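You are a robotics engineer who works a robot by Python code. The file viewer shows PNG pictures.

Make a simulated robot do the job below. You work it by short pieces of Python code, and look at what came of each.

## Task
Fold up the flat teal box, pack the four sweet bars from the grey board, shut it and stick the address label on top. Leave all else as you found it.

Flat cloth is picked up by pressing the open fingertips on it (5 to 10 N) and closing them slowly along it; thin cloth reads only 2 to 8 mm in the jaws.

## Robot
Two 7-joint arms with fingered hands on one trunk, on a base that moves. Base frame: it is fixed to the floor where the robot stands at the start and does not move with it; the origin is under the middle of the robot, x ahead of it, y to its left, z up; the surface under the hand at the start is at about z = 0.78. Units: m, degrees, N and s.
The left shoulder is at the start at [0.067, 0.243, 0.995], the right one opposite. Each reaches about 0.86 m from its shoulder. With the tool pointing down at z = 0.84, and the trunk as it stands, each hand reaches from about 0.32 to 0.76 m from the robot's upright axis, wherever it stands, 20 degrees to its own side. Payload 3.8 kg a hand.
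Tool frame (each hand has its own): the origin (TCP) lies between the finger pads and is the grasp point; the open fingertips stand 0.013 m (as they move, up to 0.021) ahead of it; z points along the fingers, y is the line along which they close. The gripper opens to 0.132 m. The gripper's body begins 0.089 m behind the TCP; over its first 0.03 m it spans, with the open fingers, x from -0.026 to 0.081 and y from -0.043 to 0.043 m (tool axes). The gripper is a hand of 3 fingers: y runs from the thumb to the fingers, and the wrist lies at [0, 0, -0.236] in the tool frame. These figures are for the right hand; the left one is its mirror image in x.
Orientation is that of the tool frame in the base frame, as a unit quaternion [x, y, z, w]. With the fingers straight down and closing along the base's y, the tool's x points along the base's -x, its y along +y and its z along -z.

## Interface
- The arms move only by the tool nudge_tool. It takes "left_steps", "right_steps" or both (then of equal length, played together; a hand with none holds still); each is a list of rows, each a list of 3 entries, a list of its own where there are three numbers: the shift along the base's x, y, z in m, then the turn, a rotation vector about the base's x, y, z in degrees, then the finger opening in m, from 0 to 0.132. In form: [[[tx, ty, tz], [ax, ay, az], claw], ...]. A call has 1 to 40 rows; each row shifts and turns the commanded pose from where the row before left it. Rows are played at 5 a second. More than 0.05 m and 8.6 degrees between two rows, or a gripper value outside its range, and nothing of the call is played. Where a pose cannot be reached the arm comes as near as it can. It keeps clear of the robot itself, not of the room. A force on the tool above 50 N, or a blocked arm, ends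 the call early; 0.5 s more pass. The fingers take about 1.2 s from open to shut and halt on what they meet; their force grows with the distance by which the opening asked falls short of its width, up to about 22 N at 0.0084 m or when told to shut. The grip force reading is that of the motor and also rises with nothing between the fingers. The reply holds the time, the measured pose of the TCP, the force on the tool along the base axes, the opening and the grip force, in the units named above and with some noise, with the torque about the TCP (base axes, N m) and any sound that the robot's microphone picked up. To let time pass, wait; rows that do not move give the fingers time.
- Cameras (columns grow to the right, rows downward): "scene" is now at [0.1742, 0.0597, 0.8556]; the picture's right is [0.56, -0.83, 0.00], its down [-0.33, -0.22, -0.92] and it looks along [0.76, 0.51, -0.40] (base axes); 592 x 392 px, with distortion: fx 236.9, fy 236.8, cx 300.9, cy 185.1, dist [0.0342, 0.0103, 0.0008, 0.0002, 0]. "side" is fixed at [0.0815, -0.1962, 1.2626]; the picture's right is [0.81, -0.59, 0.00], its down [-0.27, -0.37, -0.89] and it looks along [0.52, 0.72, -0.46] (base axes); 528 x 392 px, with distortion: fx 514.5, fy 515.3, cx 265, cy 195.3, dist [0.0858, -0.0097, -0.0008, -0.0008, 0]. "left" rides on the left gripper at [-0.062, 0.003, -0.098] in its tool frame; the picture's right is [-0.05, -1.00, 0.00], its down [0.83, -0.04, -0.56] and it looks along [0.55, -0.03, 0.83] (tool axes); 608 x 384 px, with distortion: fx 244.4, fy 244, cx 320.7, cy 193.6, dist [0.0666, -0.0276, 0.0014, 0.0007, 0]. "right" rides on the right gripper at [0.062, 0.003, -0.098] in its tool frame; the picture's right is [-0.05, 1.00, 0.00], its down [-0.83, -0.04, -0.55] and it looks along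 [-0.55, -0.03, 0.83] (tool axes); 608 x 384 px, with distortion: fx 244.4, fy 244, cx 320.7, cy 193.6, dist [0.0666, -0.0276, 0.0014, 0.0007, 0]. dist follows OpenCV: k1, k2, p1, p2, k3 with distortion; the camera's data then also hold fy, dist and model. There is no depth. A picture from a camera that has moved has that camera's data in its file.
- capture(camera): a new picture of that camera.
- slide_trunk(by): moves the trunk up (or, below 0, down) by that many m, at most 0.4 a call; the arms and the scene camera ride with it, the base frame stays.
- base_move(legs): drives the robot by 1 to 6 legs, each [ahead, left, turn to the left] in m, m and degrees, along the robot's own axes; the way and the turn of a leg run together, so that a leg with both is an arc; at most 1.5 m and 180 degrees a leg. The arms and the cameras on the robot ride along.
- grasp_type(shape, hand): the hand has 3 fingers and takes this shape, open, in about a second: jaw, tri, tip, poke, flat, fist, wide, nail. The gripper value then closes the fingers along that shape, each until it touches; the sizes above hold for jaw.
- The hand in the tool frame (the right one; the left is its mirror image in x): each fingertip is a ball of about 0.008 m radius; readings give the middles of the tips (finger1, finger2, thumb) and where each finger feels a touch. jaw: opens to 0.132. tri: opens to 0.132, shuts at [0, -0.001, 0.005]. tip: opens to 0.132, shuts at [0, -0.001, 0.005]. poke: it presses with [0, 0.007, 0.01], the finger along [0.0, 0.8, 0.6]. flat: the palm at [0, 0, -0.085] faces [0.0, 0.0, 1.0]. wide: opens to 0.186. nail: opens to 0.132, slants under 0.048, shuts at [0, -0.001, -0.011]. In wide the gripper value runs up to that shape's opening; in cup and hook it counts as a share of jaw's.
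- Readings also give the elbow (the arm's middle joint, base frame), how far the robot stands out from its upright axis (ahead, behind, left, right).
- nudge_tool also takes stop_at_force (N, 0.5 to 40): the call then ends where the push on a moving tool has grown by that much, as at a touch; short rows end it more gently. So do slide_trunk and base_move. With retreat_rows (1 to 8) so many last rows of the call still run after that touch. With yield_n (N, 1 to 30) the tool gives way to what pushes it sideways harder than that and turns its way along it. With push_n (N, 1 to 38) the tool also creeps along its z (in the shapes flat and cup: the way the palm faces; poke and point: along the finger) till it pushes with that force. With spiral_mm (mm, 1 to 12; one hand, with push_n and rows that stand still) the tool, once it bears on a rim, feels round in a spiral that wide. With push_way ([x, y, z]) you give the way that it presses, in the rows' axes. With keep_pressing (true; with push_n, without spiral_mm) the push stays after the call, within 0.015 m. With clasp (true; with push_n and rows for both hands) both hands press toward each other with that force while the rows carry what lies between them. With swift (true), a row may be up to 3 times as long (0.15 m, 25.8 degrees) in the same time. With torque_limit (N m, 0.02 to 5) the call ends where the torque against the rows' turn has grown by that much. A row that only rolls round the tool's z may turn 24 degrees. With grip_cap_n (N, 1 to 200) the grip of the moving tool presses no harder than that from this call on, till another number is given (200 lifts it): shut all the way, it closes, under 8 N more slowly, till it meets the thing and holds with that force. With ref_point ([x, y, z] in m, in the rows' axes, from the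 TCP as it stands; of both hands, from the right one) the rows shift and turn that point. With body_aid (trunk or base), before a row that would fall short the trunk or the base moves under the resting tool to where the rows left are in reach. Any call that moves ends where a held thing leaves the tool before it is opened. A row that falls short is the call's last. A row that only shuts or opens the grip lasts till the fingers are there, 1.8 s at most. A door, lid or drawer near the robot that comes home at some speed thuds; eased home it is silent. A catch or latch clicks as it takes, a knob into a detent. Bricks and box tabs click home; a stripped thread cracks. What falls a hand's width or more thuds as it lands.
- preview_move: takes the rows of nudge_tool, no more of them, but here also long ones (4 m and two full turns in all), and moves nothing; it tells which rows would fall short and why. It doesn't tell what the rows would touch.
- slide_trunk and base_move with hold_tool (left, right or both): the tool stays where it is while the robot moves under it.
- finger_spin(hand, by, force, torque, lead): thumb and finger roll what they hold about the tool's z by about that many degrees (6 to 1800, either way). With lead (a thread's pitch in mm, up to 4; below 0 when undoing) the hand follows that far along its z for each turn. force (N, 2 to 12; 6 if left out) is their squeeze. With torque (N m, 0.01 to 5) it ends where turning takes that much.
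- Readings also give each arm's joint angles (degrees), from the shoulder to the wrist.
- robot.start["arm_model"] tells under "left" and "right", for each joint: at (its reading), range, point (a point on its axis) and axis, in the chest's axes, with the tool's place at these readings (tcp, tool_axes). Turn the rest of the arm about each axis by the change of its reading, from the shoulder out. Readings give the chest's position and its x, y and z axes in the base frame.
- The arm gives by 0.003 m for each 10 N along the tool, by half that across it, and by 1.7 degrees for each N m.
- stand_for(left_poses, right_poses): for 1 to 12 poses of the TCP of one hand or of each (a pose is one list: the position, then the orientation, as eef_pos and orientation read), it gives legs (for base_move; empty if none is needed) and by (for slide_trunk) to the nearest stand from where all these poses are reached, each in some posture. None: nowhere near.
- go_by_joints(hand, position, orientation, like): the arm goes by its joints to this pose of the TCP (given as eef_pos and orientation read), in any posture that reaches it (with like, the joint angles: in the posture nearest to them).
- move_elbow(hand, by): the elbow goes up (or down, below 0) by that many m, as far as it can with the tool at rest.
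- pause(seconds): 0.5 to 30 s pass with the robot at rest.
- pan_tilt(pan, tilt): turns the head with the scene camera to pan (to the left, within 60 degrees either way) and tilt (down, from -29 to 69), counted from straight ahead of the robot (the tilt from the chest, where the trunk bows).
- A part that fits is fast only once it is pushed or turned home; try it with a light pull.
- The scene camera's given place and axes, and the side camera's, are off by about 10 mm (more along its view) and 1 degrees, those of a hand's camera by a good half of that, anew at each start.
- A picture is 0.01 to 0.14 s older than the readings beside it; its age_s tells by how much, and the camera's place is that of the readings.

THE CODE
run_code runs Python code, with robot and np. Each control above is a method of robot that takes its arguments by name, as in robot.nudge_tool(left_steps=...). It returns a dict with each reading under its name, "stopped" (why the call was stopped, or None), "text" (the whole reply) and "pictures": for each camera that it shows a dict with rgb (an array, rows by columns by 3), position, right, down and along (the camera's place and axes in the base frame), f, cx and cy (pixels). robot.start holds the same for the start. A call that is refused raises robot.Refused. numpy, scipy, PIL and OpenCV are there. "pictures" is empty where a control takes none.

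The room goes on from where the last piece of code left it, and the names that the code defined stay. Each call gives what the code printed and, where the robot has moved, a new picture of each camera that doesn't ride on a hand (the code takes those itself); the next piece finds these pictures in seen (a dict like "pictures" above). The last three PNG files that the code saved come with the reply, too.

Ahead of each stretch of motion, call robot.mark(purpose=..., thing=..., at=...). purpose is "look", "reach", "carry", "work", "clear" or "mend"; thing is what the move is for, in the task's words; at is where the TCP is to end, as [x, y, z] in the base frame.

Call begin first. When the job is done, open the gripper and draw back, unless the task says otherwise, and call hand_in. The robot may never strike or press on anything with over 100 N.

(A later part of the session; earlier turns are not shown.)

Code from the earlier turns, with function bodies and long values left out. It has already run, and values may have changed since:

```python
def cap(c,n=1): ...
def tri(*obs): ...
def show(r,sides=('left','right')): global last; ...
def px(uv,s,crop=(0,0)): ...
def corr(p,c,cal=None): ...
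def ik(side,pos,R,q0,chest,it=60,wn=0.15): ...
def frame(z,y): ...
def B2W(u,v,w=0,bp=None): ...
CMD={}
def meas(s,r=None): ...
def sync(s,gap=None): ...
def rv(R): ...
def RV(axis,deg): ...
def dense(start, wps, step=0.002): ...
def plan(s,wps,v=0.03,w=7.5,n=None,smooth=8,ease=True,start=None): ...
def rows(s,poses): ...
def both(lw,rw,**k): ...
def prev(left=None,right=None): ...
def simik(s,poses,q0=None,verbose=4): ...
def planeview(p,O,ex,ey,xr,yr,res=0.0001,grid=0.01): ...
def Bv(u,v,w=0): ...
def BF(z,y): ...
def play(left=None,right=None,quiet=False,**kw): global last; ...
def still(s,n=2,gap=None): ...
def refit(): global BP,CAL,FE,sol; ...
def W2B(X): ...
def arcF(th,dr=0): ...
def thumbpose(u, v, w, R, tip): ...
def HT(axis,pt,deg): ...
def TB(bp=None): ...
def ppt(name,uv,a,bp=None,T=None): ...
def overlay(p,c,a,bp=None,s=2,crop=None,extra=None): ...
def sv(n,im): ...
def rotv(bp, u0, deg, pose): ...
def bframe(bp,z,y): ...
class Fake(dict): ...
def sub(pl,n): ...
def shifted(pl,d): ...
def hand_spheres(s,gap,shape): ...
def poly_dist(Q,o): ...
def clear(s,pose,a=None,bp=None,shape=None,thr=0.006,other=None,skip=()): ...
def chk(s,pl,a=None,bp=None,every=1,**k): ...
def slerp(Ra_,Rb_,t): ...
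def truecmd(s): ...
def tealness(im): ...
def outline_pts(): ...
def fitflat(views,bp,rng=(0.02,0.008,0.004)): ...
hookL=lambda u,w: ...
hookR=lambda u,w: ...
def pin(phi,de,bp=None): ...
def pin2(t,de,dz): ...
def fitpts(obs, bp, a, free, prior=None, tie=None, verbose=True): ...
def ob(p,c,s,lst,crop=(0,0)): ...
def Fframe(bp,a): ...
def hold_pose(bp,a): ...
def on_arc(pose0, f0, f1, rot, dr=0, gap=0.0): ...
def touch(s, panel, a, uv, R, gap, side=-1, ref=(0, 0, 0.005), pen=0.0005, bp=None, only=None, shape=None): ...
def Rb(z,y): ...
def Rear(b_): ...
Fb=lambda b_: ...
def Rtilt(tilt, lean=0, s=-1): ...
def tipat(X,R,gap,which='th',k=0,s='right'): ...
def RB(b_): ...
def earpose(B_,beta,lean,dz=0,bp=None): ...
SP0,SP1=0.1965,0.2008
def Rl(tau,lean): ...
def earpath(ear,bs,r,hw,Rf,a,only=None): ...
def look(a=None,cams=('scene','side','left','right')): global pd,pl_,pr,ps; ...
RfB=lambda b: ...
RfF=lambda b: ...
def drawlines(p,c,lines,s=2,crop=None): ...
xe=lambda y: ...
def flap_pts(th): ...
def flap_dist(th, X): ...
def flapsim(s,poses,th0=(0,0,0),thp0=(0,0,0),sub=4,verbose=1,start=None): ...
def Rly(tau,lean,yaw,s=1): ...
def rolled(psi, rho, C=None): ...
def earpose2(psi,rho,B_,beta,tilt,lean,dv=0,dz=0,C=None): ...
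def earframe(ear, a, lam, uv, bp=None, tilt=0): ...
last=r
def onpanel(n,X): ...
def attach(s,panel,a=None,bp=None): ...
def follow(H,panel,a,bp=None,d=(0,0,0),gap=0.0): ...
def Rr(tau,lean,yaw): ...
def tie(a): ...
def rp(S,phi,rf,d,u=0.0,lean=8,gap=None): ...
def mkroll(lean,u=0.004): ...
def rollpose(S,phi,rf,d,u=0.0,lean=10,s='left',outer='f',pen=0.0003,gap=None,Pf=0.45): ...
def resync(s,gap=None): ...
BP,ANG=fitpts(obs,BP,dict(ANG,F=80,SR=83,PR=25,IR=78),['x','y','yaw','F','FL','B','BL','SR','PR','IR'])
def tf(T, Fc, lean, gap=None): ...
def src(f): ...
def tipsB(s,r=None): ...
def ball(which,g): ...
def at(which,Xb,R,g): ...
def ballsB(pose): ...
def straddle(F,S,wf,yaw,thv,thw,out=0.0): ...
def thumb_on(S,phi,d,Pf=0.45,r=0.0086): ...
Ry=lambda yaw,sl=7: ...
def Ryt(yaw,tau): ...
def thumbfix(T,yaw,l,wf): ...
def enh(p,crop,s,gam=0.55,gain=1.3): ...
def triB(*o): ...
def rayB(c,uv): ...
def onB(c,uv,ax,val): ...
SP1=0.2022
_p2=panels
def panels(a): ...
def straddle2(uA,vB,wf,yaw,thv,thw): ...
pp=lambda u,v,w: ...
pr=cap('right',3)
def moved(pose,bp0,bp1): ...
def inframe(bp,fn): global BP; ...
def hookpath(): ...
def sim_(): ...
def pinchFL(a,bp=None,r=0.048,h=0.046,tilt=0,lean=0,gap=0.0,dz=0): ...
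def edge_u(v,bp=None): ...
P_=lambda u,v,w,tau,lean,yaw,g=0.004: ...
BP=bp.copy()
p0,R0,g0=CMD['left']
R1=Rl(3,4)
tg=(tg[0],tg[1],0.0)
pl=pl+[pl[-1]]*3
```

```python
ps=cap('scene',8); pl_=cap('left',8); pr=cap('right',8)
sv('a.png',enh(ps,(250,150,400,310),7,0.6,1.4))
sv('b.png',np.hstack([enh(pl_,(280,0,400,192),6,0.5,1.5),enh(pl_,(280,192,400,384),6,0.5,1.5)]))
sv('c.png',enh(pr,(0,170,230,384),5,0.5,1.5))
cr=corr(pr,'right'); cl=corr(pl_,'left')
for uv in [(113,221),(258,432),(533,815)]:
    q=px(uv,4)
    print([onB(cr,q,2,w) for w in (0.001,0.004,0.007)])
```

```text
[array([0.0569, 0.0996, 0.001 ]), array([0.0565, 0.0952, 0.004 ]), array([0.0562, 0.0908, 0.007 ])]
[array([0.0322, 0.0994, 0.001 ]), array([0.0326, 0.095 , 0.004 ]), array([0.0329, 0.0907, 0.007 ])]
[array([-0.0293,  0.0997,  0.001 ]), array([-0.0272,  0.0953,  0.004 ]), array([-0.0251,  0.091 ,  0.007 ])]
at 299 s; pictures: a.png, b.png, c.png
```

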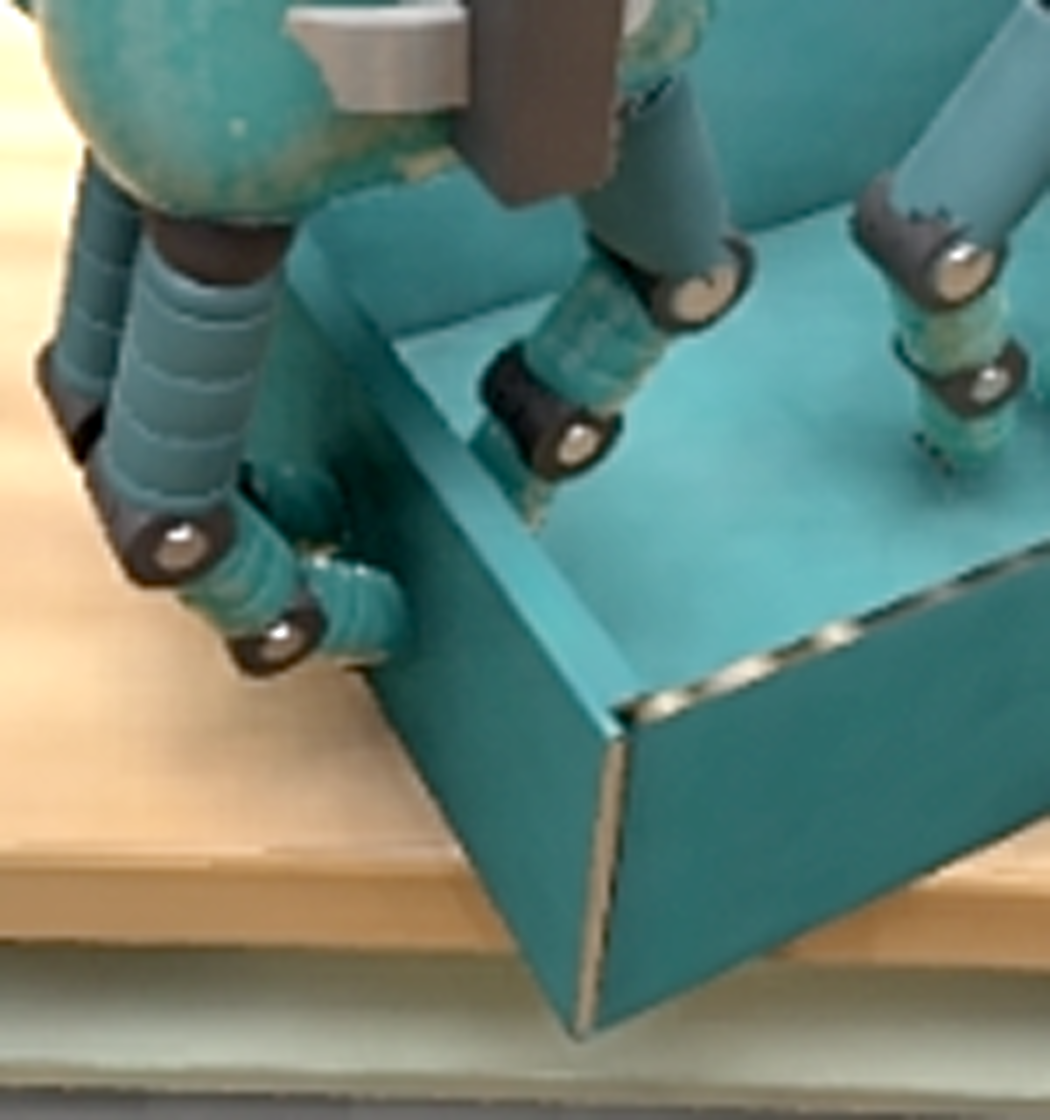

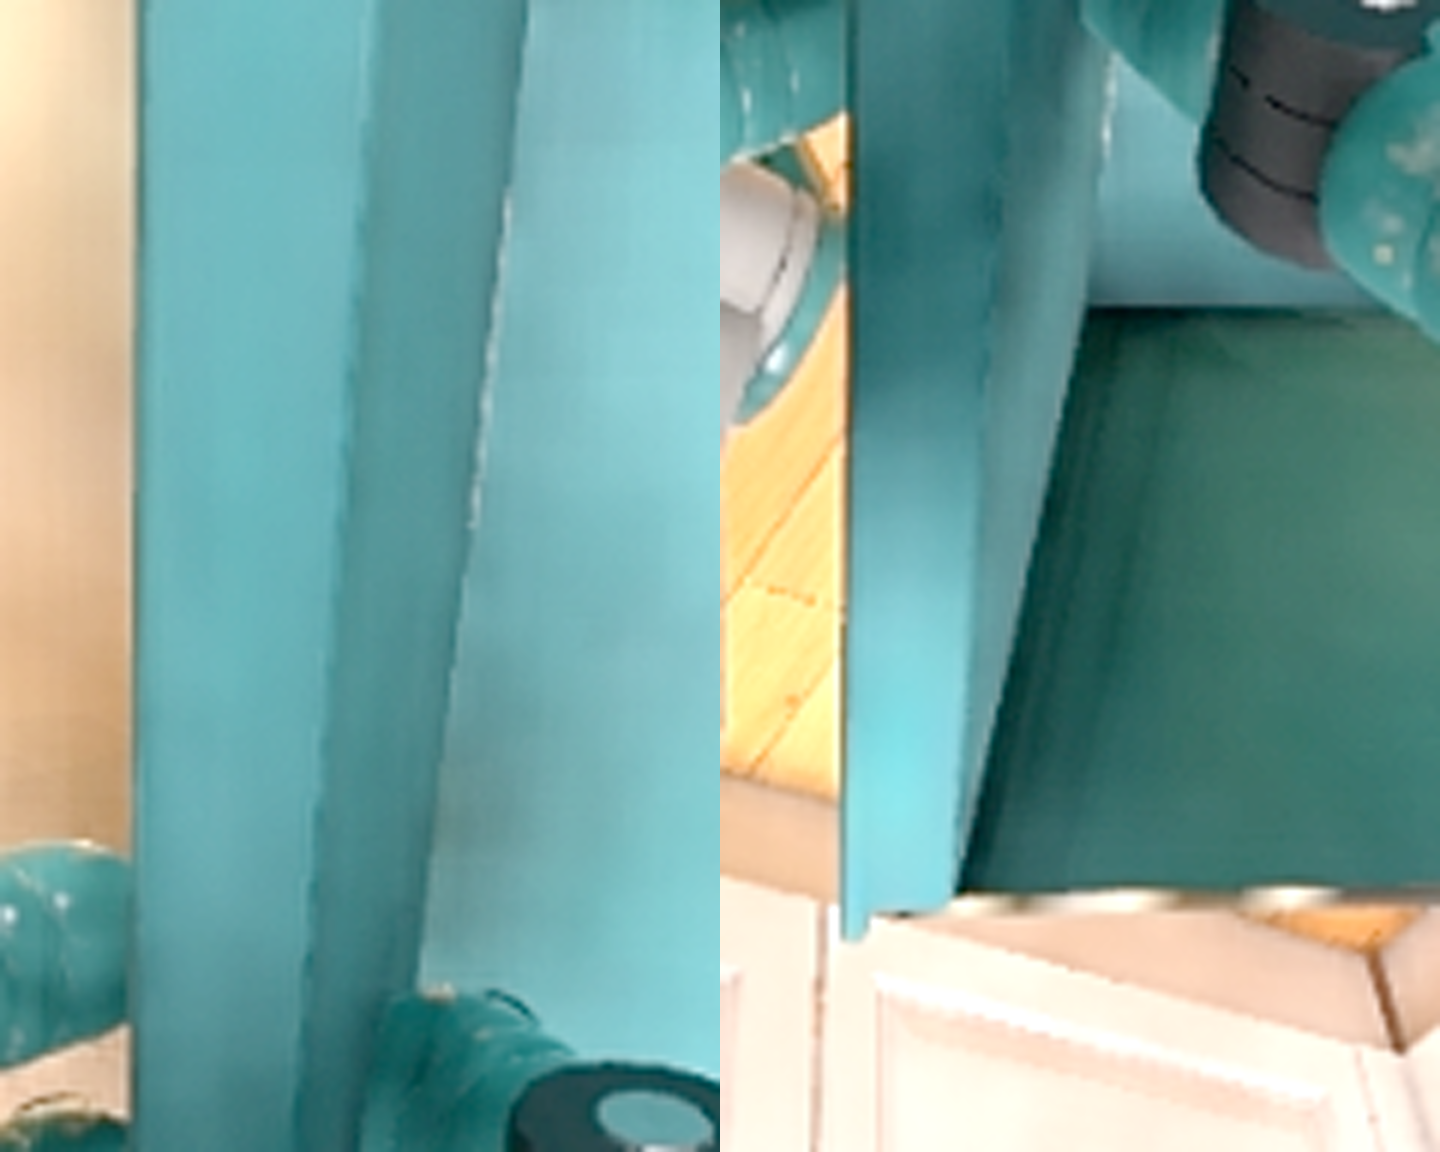

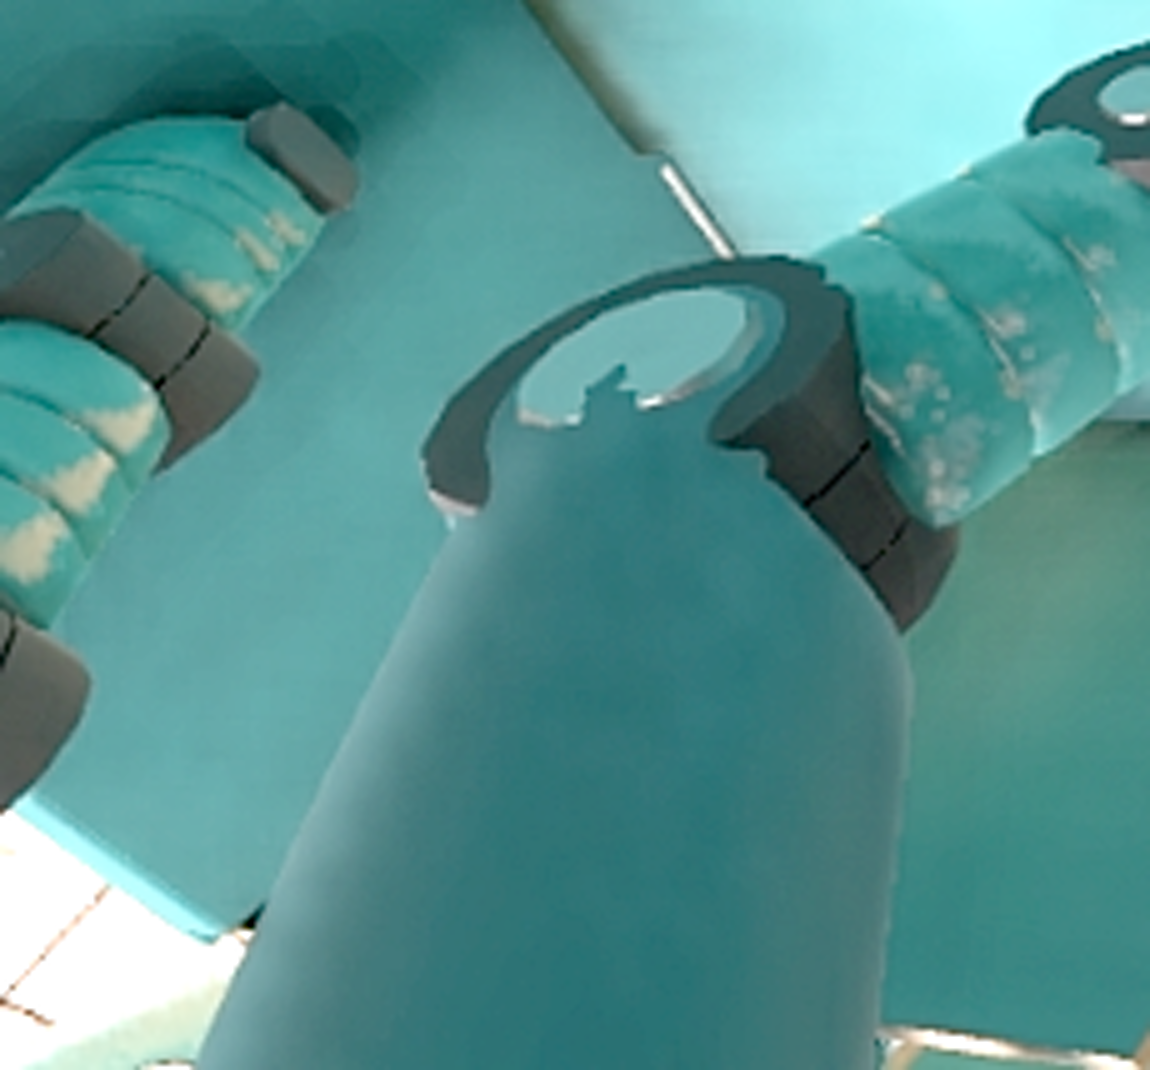

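```python
for uv in [(509,195),(474,530)]:
    q=px(uv,6,(280,0)); print([onB(cl,q,2,w) for w in (0.001,0.004,0.007)])
for (a,b) in [((509,195),(113,221)),((474,530),(258,432))]:
    X,e=tri((cl,px(a,6,(280,0))),(cr,px(b,4))); print(W2B(X).round(4),e)
print('spine edges')
for uv in [(138,100),(133,700),(370,100),(325,700)]:
    q=px(uv,6,(280,0)); print([onB(cl,q,2,w) for w in (0.072,0.075,0.078)])
print('cam',W2B(cl['position']),W2B(cr['position']))
cs=corr(ps,'scene')
X,e=tri((cl,px((850-720,938),6,(280,192))),(cs,px((612,740),7,(250,150))),(cr,px((213,942),5,(0,170)))); print('outer top corner',W2B(X).round(4),e)
X,e=tri((cl,px((955-720,895),6,(280,192))),(cs,px((648,692),7,(250,150)))); print('inner top corner',W2B(X).round(4),e)
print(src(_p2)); print(SP0,SP1)
```

```text
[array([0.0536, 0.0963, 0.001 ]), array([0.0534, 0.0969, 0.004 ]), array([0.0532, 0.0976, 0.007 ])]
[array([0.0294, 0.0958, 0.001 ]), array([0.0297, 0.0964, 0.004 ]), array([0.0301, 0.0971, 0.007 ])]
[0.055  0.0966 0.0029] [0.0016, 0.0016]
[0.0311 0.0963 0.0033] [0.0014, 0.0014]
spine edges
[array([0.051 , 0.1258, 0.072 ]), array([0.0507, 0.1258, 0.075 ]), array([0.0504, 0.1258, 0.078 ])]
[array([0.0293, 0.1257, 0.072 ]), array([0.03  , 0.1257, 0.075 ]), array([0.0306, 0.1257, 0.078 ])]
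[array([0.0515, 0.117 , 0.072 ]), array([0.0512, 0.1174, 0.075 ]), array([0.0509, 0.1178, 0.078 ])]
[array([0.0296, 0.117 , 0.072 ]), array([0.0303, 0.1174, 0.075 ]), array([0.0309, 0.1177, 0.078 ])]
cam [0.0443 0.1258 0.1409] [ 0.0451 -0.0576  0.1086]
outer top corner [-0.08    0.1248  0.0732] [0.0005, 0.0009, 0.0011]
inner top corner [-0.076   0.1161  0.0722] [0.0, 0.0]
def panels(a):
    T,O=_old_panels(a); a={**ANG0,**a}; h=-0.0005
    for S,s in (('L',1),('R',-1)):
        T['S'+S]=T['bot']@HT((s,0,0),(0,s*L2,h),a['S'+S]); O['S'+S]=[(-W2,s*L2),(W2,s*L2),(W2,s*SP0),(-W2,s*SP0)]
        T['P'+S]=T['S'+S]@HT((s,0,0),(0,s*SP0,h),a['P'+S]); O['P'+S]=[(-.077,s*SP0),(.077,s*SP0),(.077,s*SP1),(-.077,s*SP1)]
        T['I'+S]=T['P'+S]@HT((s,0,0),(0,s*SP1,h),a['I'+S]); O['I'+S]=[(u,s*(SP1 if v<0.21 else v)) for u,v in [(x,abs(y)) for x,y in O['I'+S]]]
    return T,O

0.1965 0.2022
at 299 s; pictures: none, as the robot has not moved
```

```python
print(last['left_contact_torque'] if 'left_contact_torque' in last else [k for k in last if 'left' in k])
R1=Rl(16,4)
tg=at('fm',(-0.006,0.1300,0.0365),R1,0.009)
print(ballsB(tg).round(4))
tg=(tg[0],tg[1],0.0)
pl=plan('left',[tg],v=0.003,w=3,n=5,ease=False)
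chk('left',pl,ANG,other=CMD['right'],skip=('SL','IL','PL','FL','BL'))
robot.mark(purpose='work',thing='left inner wall of the teal box',at=tg[0].round(3).tolist())
r=play(left=pl+[pl[-1]]*2)
print(tipsB('left').round(4))
look()
sv('b.png',enh(pr,(0,0,304,300),4))
```

```text
['left_eef_pos', 'left_orientation', 'left_contact_force', 'left_mean force', 'left_ft_torque', 'left_finger_gap', 'left_grasp_force', 'left_shape', 'left_fingertips', 'left_touch', 'left_joint angles', 'left_elbow', "left joints allow a turn about the tool's z of", 'trunk travel left (down, up)']
[[-0.0177  0.13    0.0357]
 [ 0.0057  0.13    0.0373]
 [-0.0065  0.1055  0.044 ]]
t 301.1 stopped None
left pos [0.3565, 0.3327, 0.8234] q [-0.251, 0.958, -0.122, 0.07] F [-1.5, 1.0, -3.9] gap 0.0135 grip 22.0 wide J [100.0, 41.5, -103.2, 115.3, 65.8, -51.9, -136.2]
  >> left_mean force: [0.39, 0.26, -4.62]
  >> left_touch: [[-0.0119, 0.0048, 0.0045], [0.0121, 0.0052, 0.005], [0.001, -0.006, 0.0008]]
  >> right_mean force: [-1.73, 0.63, 11.01]
  >> right_touch: [[0.0146, 0.017, 0.0142], [-0.0073, 0.0167, 0.0143], -]
  >> left joints allow a turn about the tool's z of: [110.0, -360.0]
  >> stops so far: 1
[[ 0.0077  0.1287  0.0378]
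 [-0.0159  0.1293  0.0352]
 [-0.0046  0.1079  0.0428]]
at 301 s; pictures: scene, side, a.png, c.png, b.png
```

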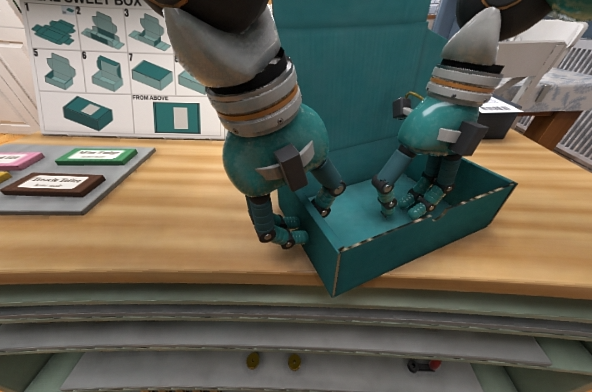

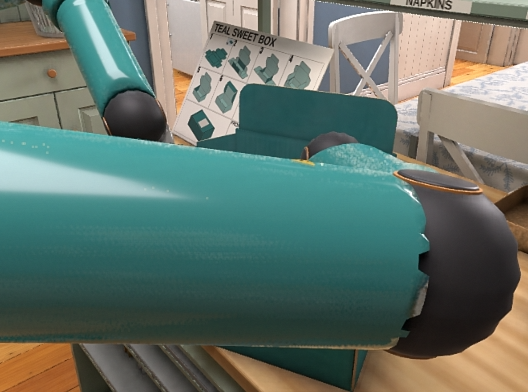

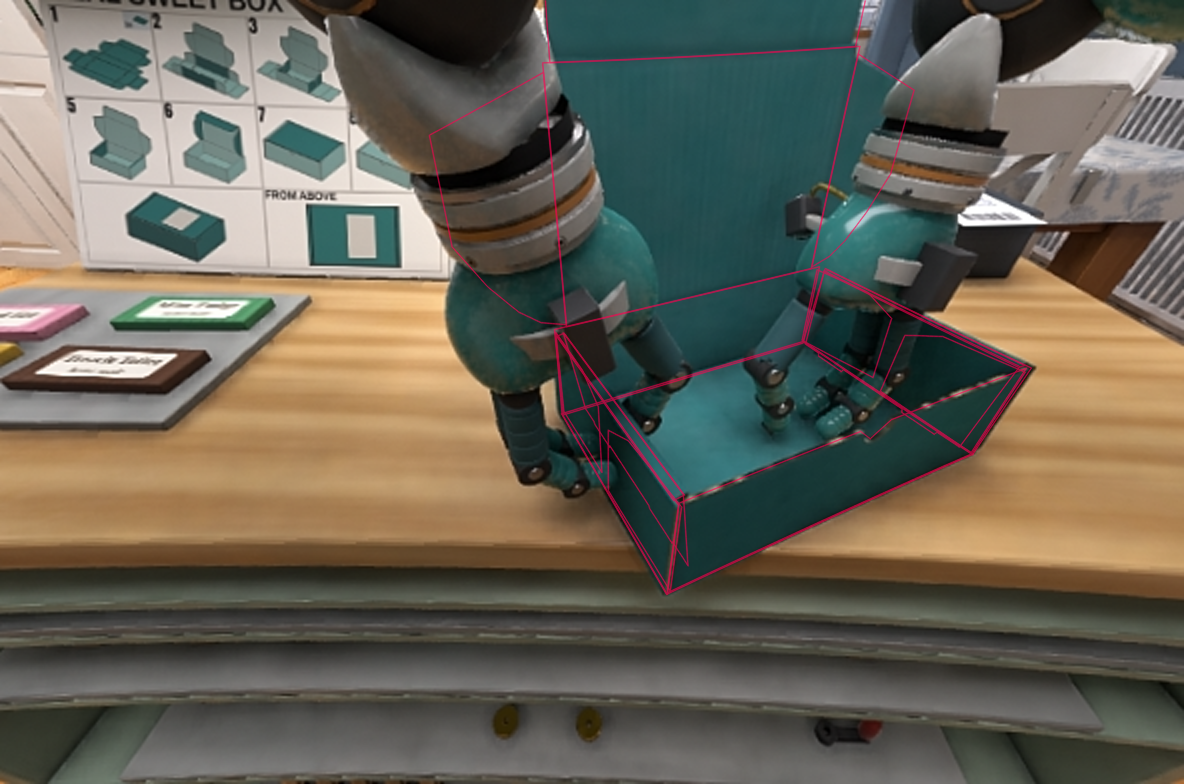

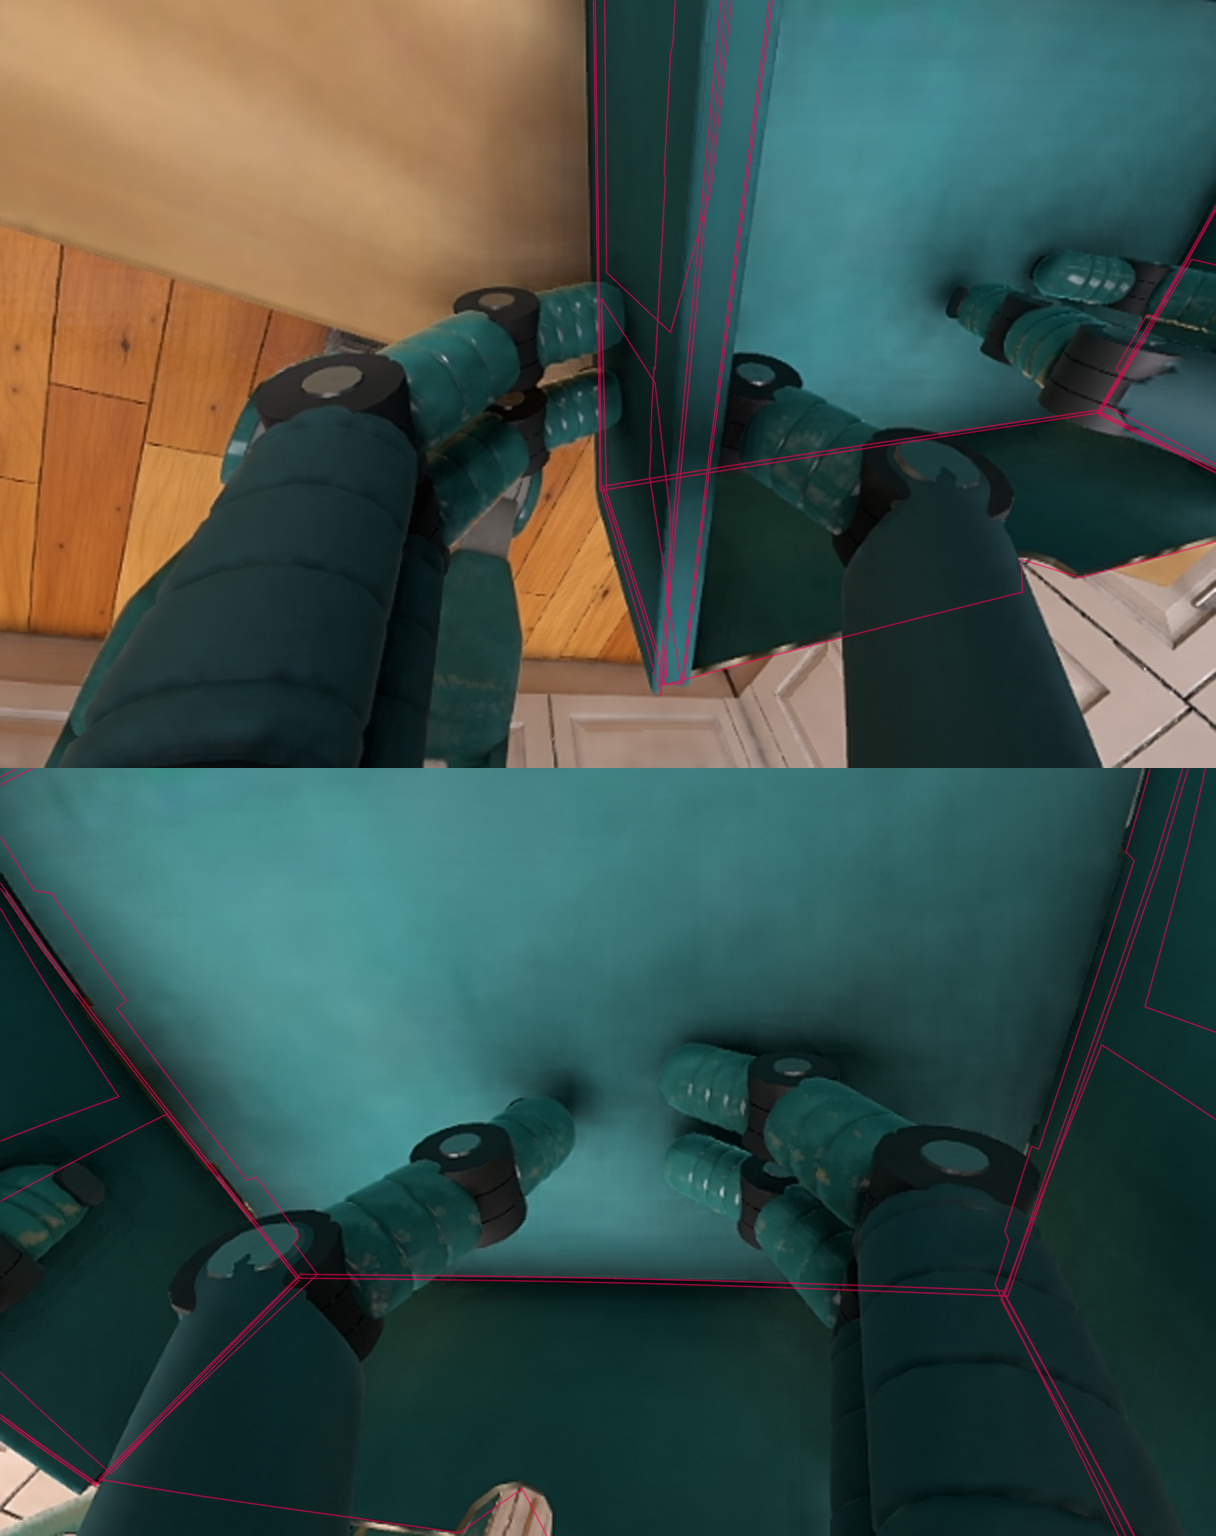

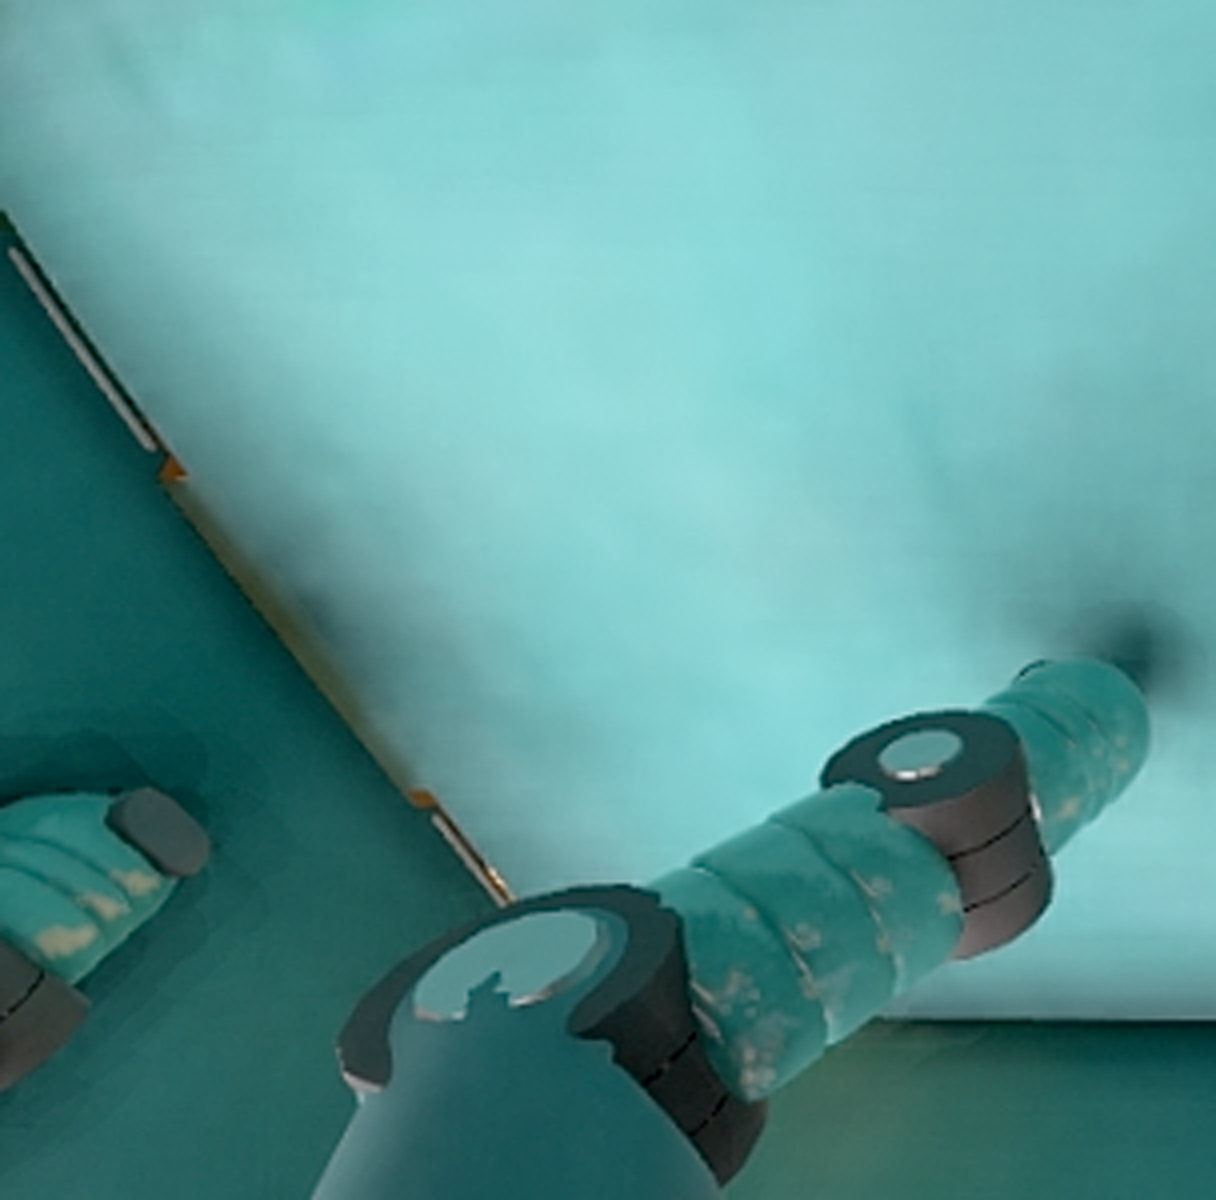

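```python
R1=Rl(2,4)
tg=at('fm',(-0.006,0.1300,0.0325),R1,0.006)
print(ballsB(tg).round(4))
tg=(tg[0],tg[1],0.0)
pl=plan('left',[tg],v=0.003,w=3,n=5,ease=False)
robot.mark(purpose='work',thing='tabs of the left inner wall',at=tg[0].round(3).tolist())
r=play(left=pl+[pl[-1]]*2)
print(tipsB('left').round(4), r['left_ft_torque'])
look()
sv('b.png',enh(pr,(0,0,304,300),4))
```

```text
[[-0.0177  0.13    0.0317]
 [ 0.0057  0.13    0.0333]
 [-0.0061  0.1074  0.0338]]
t 302.8 stopped None
left pos [0.3545, 0.3315, 0.8214] q [-0.261, 0.965, -0.008, 0.04] F [0.8, 1.2, 7.6] gap 0.0139 grip 22.1 wide J [103.4, 33.1, -103.1, 104.3, 83.5, -61.2, -145.5]
  >> left_mean force: [0.7, 1.69, 7.0]
  >> left_touch: [[-0.0111, 0.0052, 0.0028], [0.0117, 0.0051, 0.0033], [0.0002, -0.005, 0.0013]]
  >> right_mean force: [-0.76, 0.42, 11.38]
  >> right_touch: [[0.0147, 0.0167, 0.0148], [-0.0094, 0.0176, 0.0135], -]
  >> left joints allow a turn about the tool's z of: [20.0, -320.0]
  >> stops so far: 1
[[ 0.0052  0.1295  0.0379]
 [-0.0185  0.1301  0.0355]
 [-0.0073  0.109   0.0398]] [0.03, 0.01, -0.02]
at 303 s; pictures: scene, side, a.png, c.png, b.png
```

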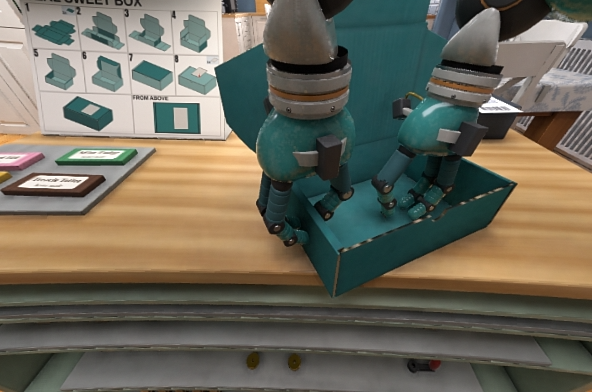

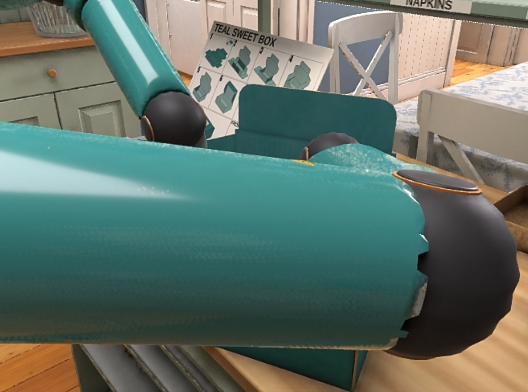

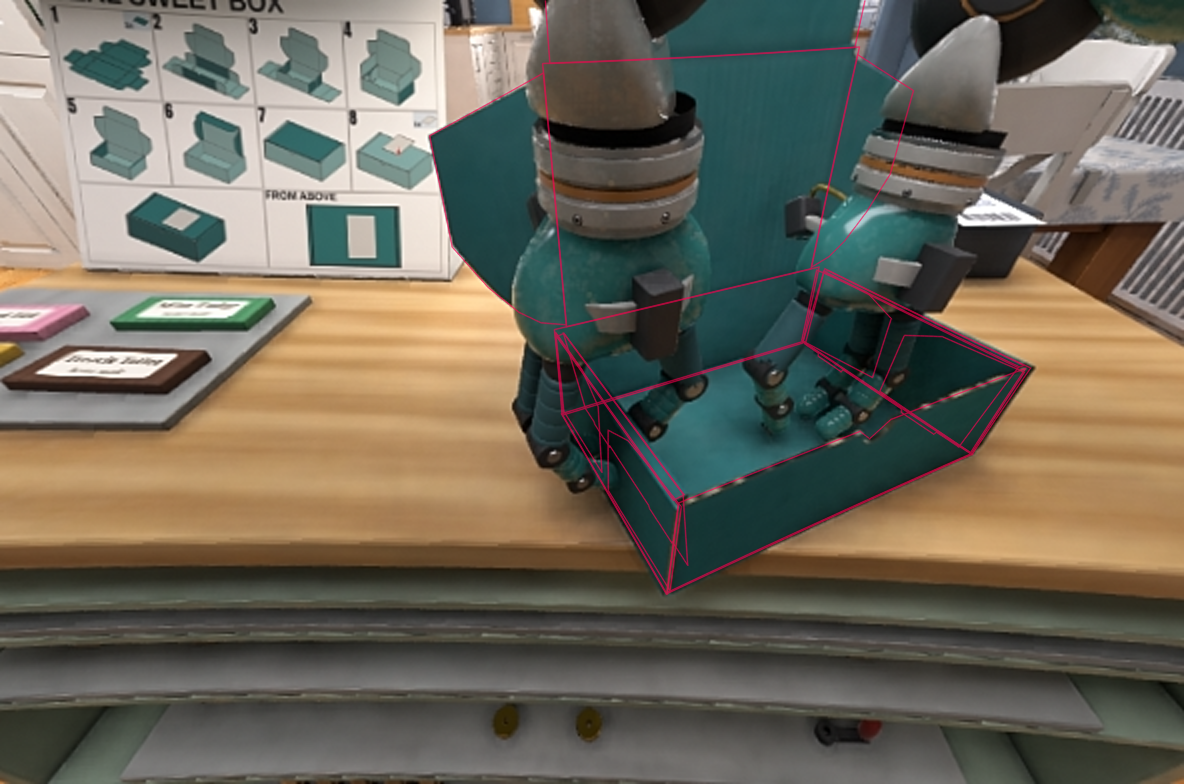

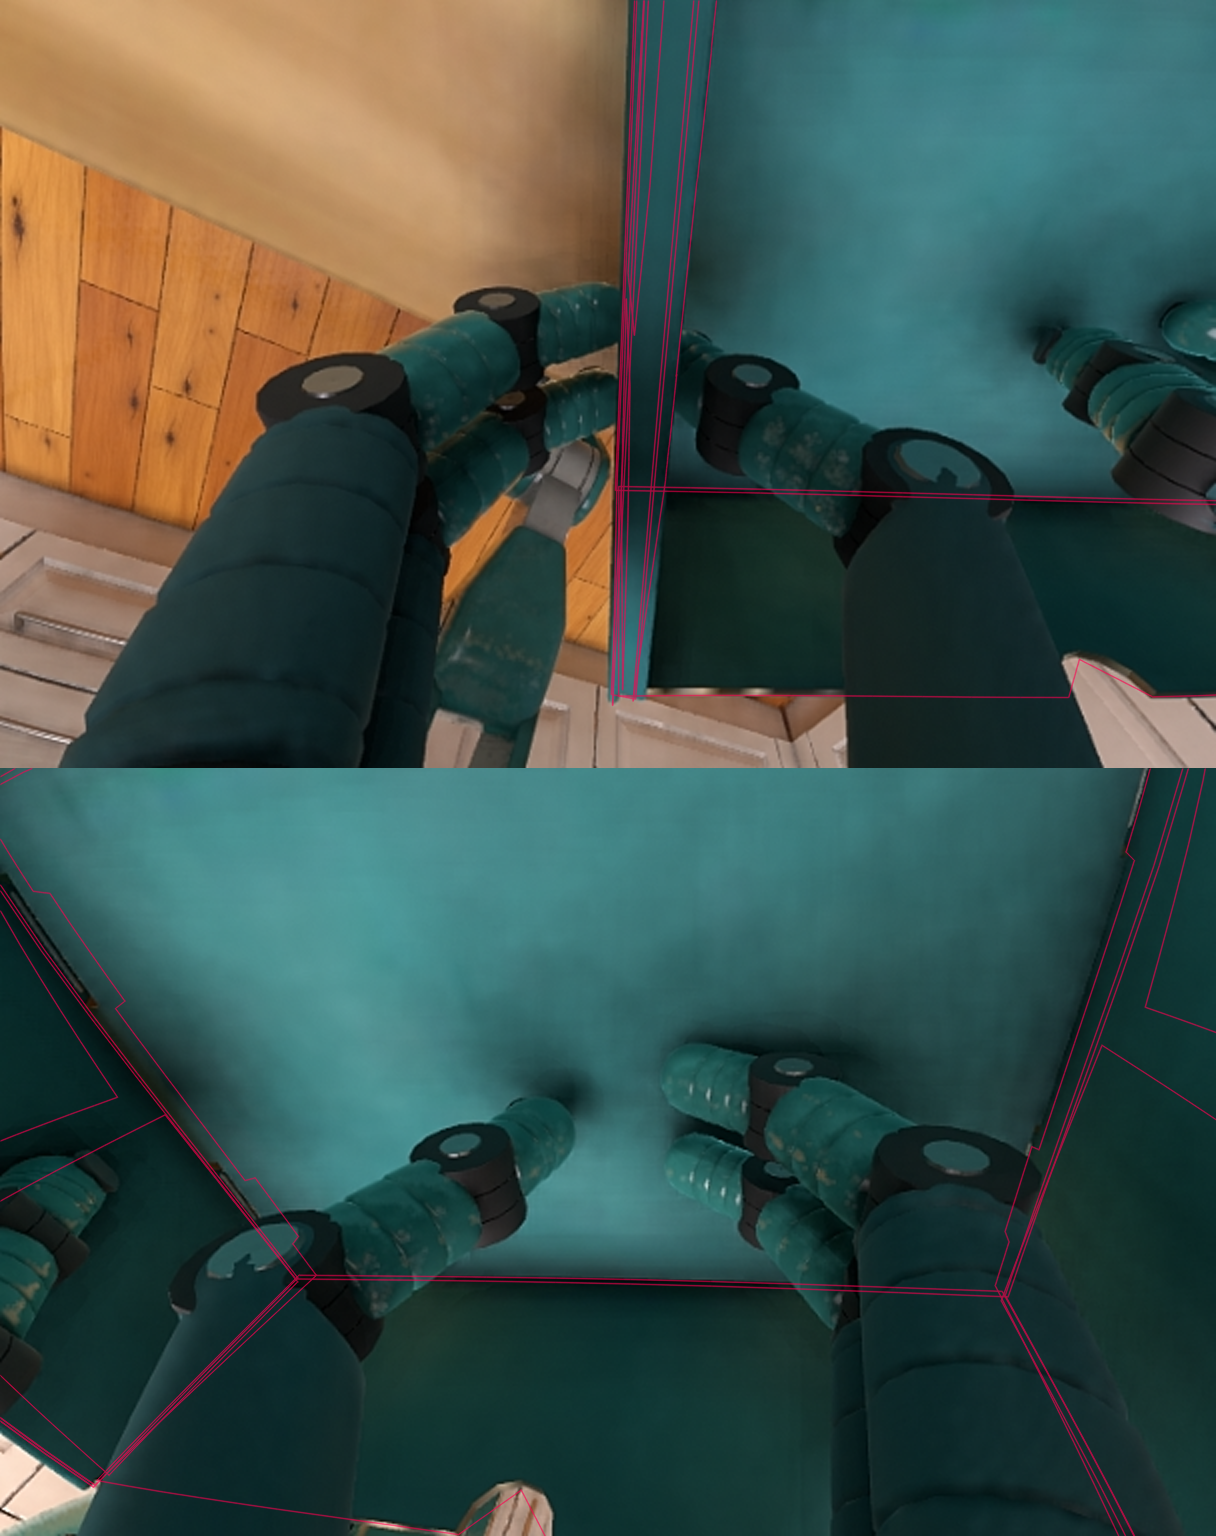

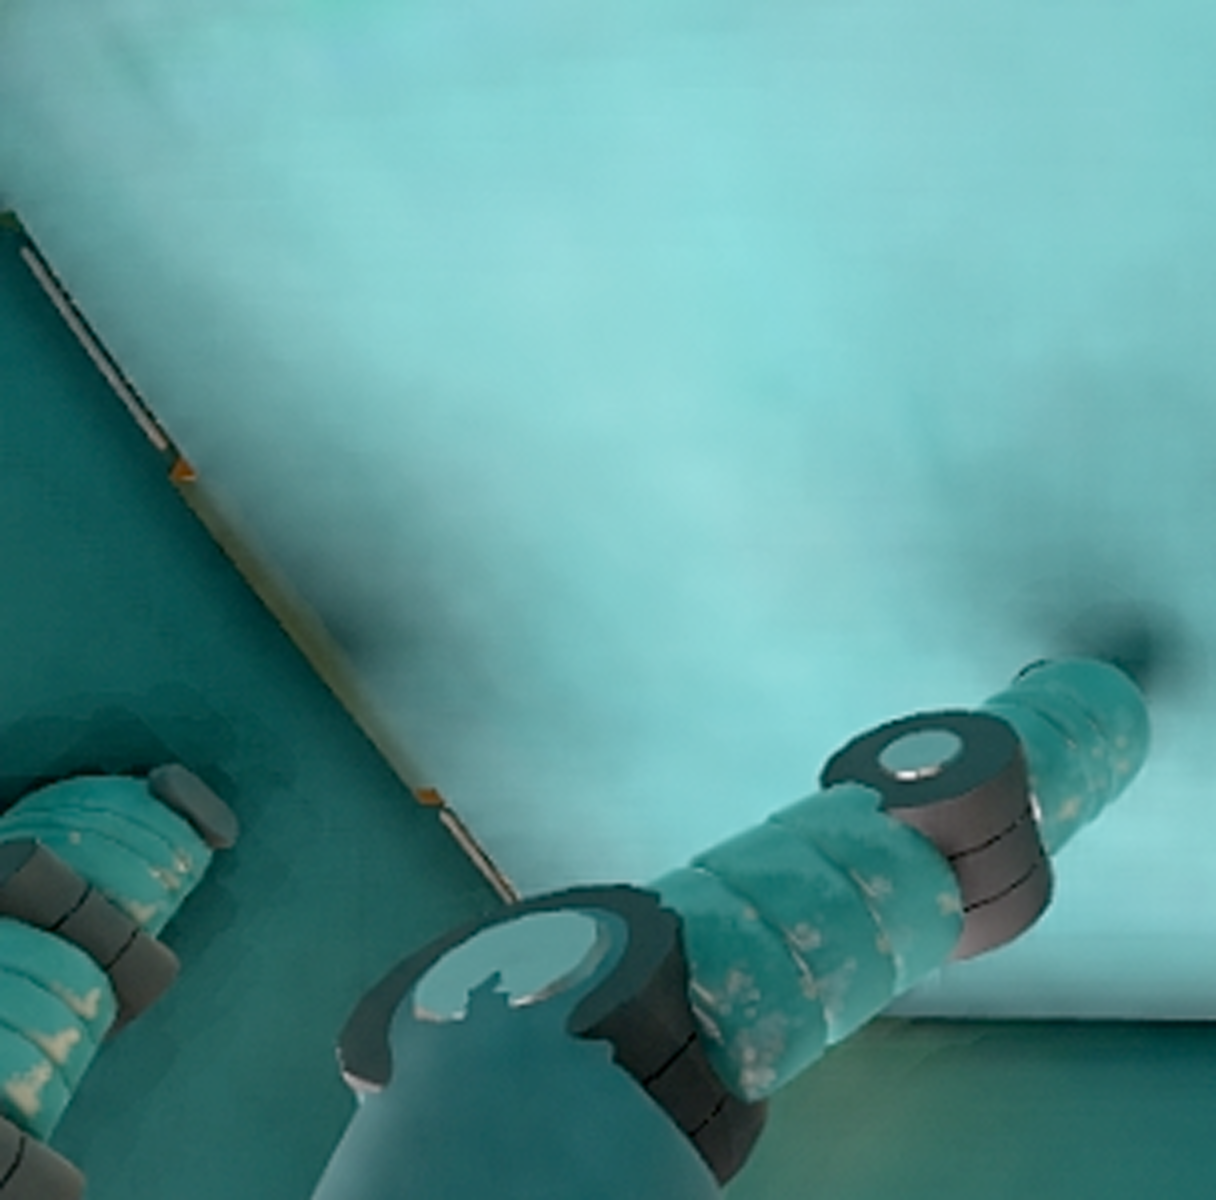

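```python
pr=cap('right',12); cr=corr(pr,'right')
A=enh(pr,(0,40,70,130),12,0.5,1.5); B_=enh(pr,(538,0,608,90),12,0.5,1.5)
sv('a.png',np.hstack([A,B_]))
A=enh(pr,(90,180,150,240),12,0.5,1.5); B_=enh(pr,(490,160,550,220),12,0.5,1.5)
sv('b.png',np.hstack([A,B_]))
```

```text
at 303 s; pictures: a.png, b.png
```

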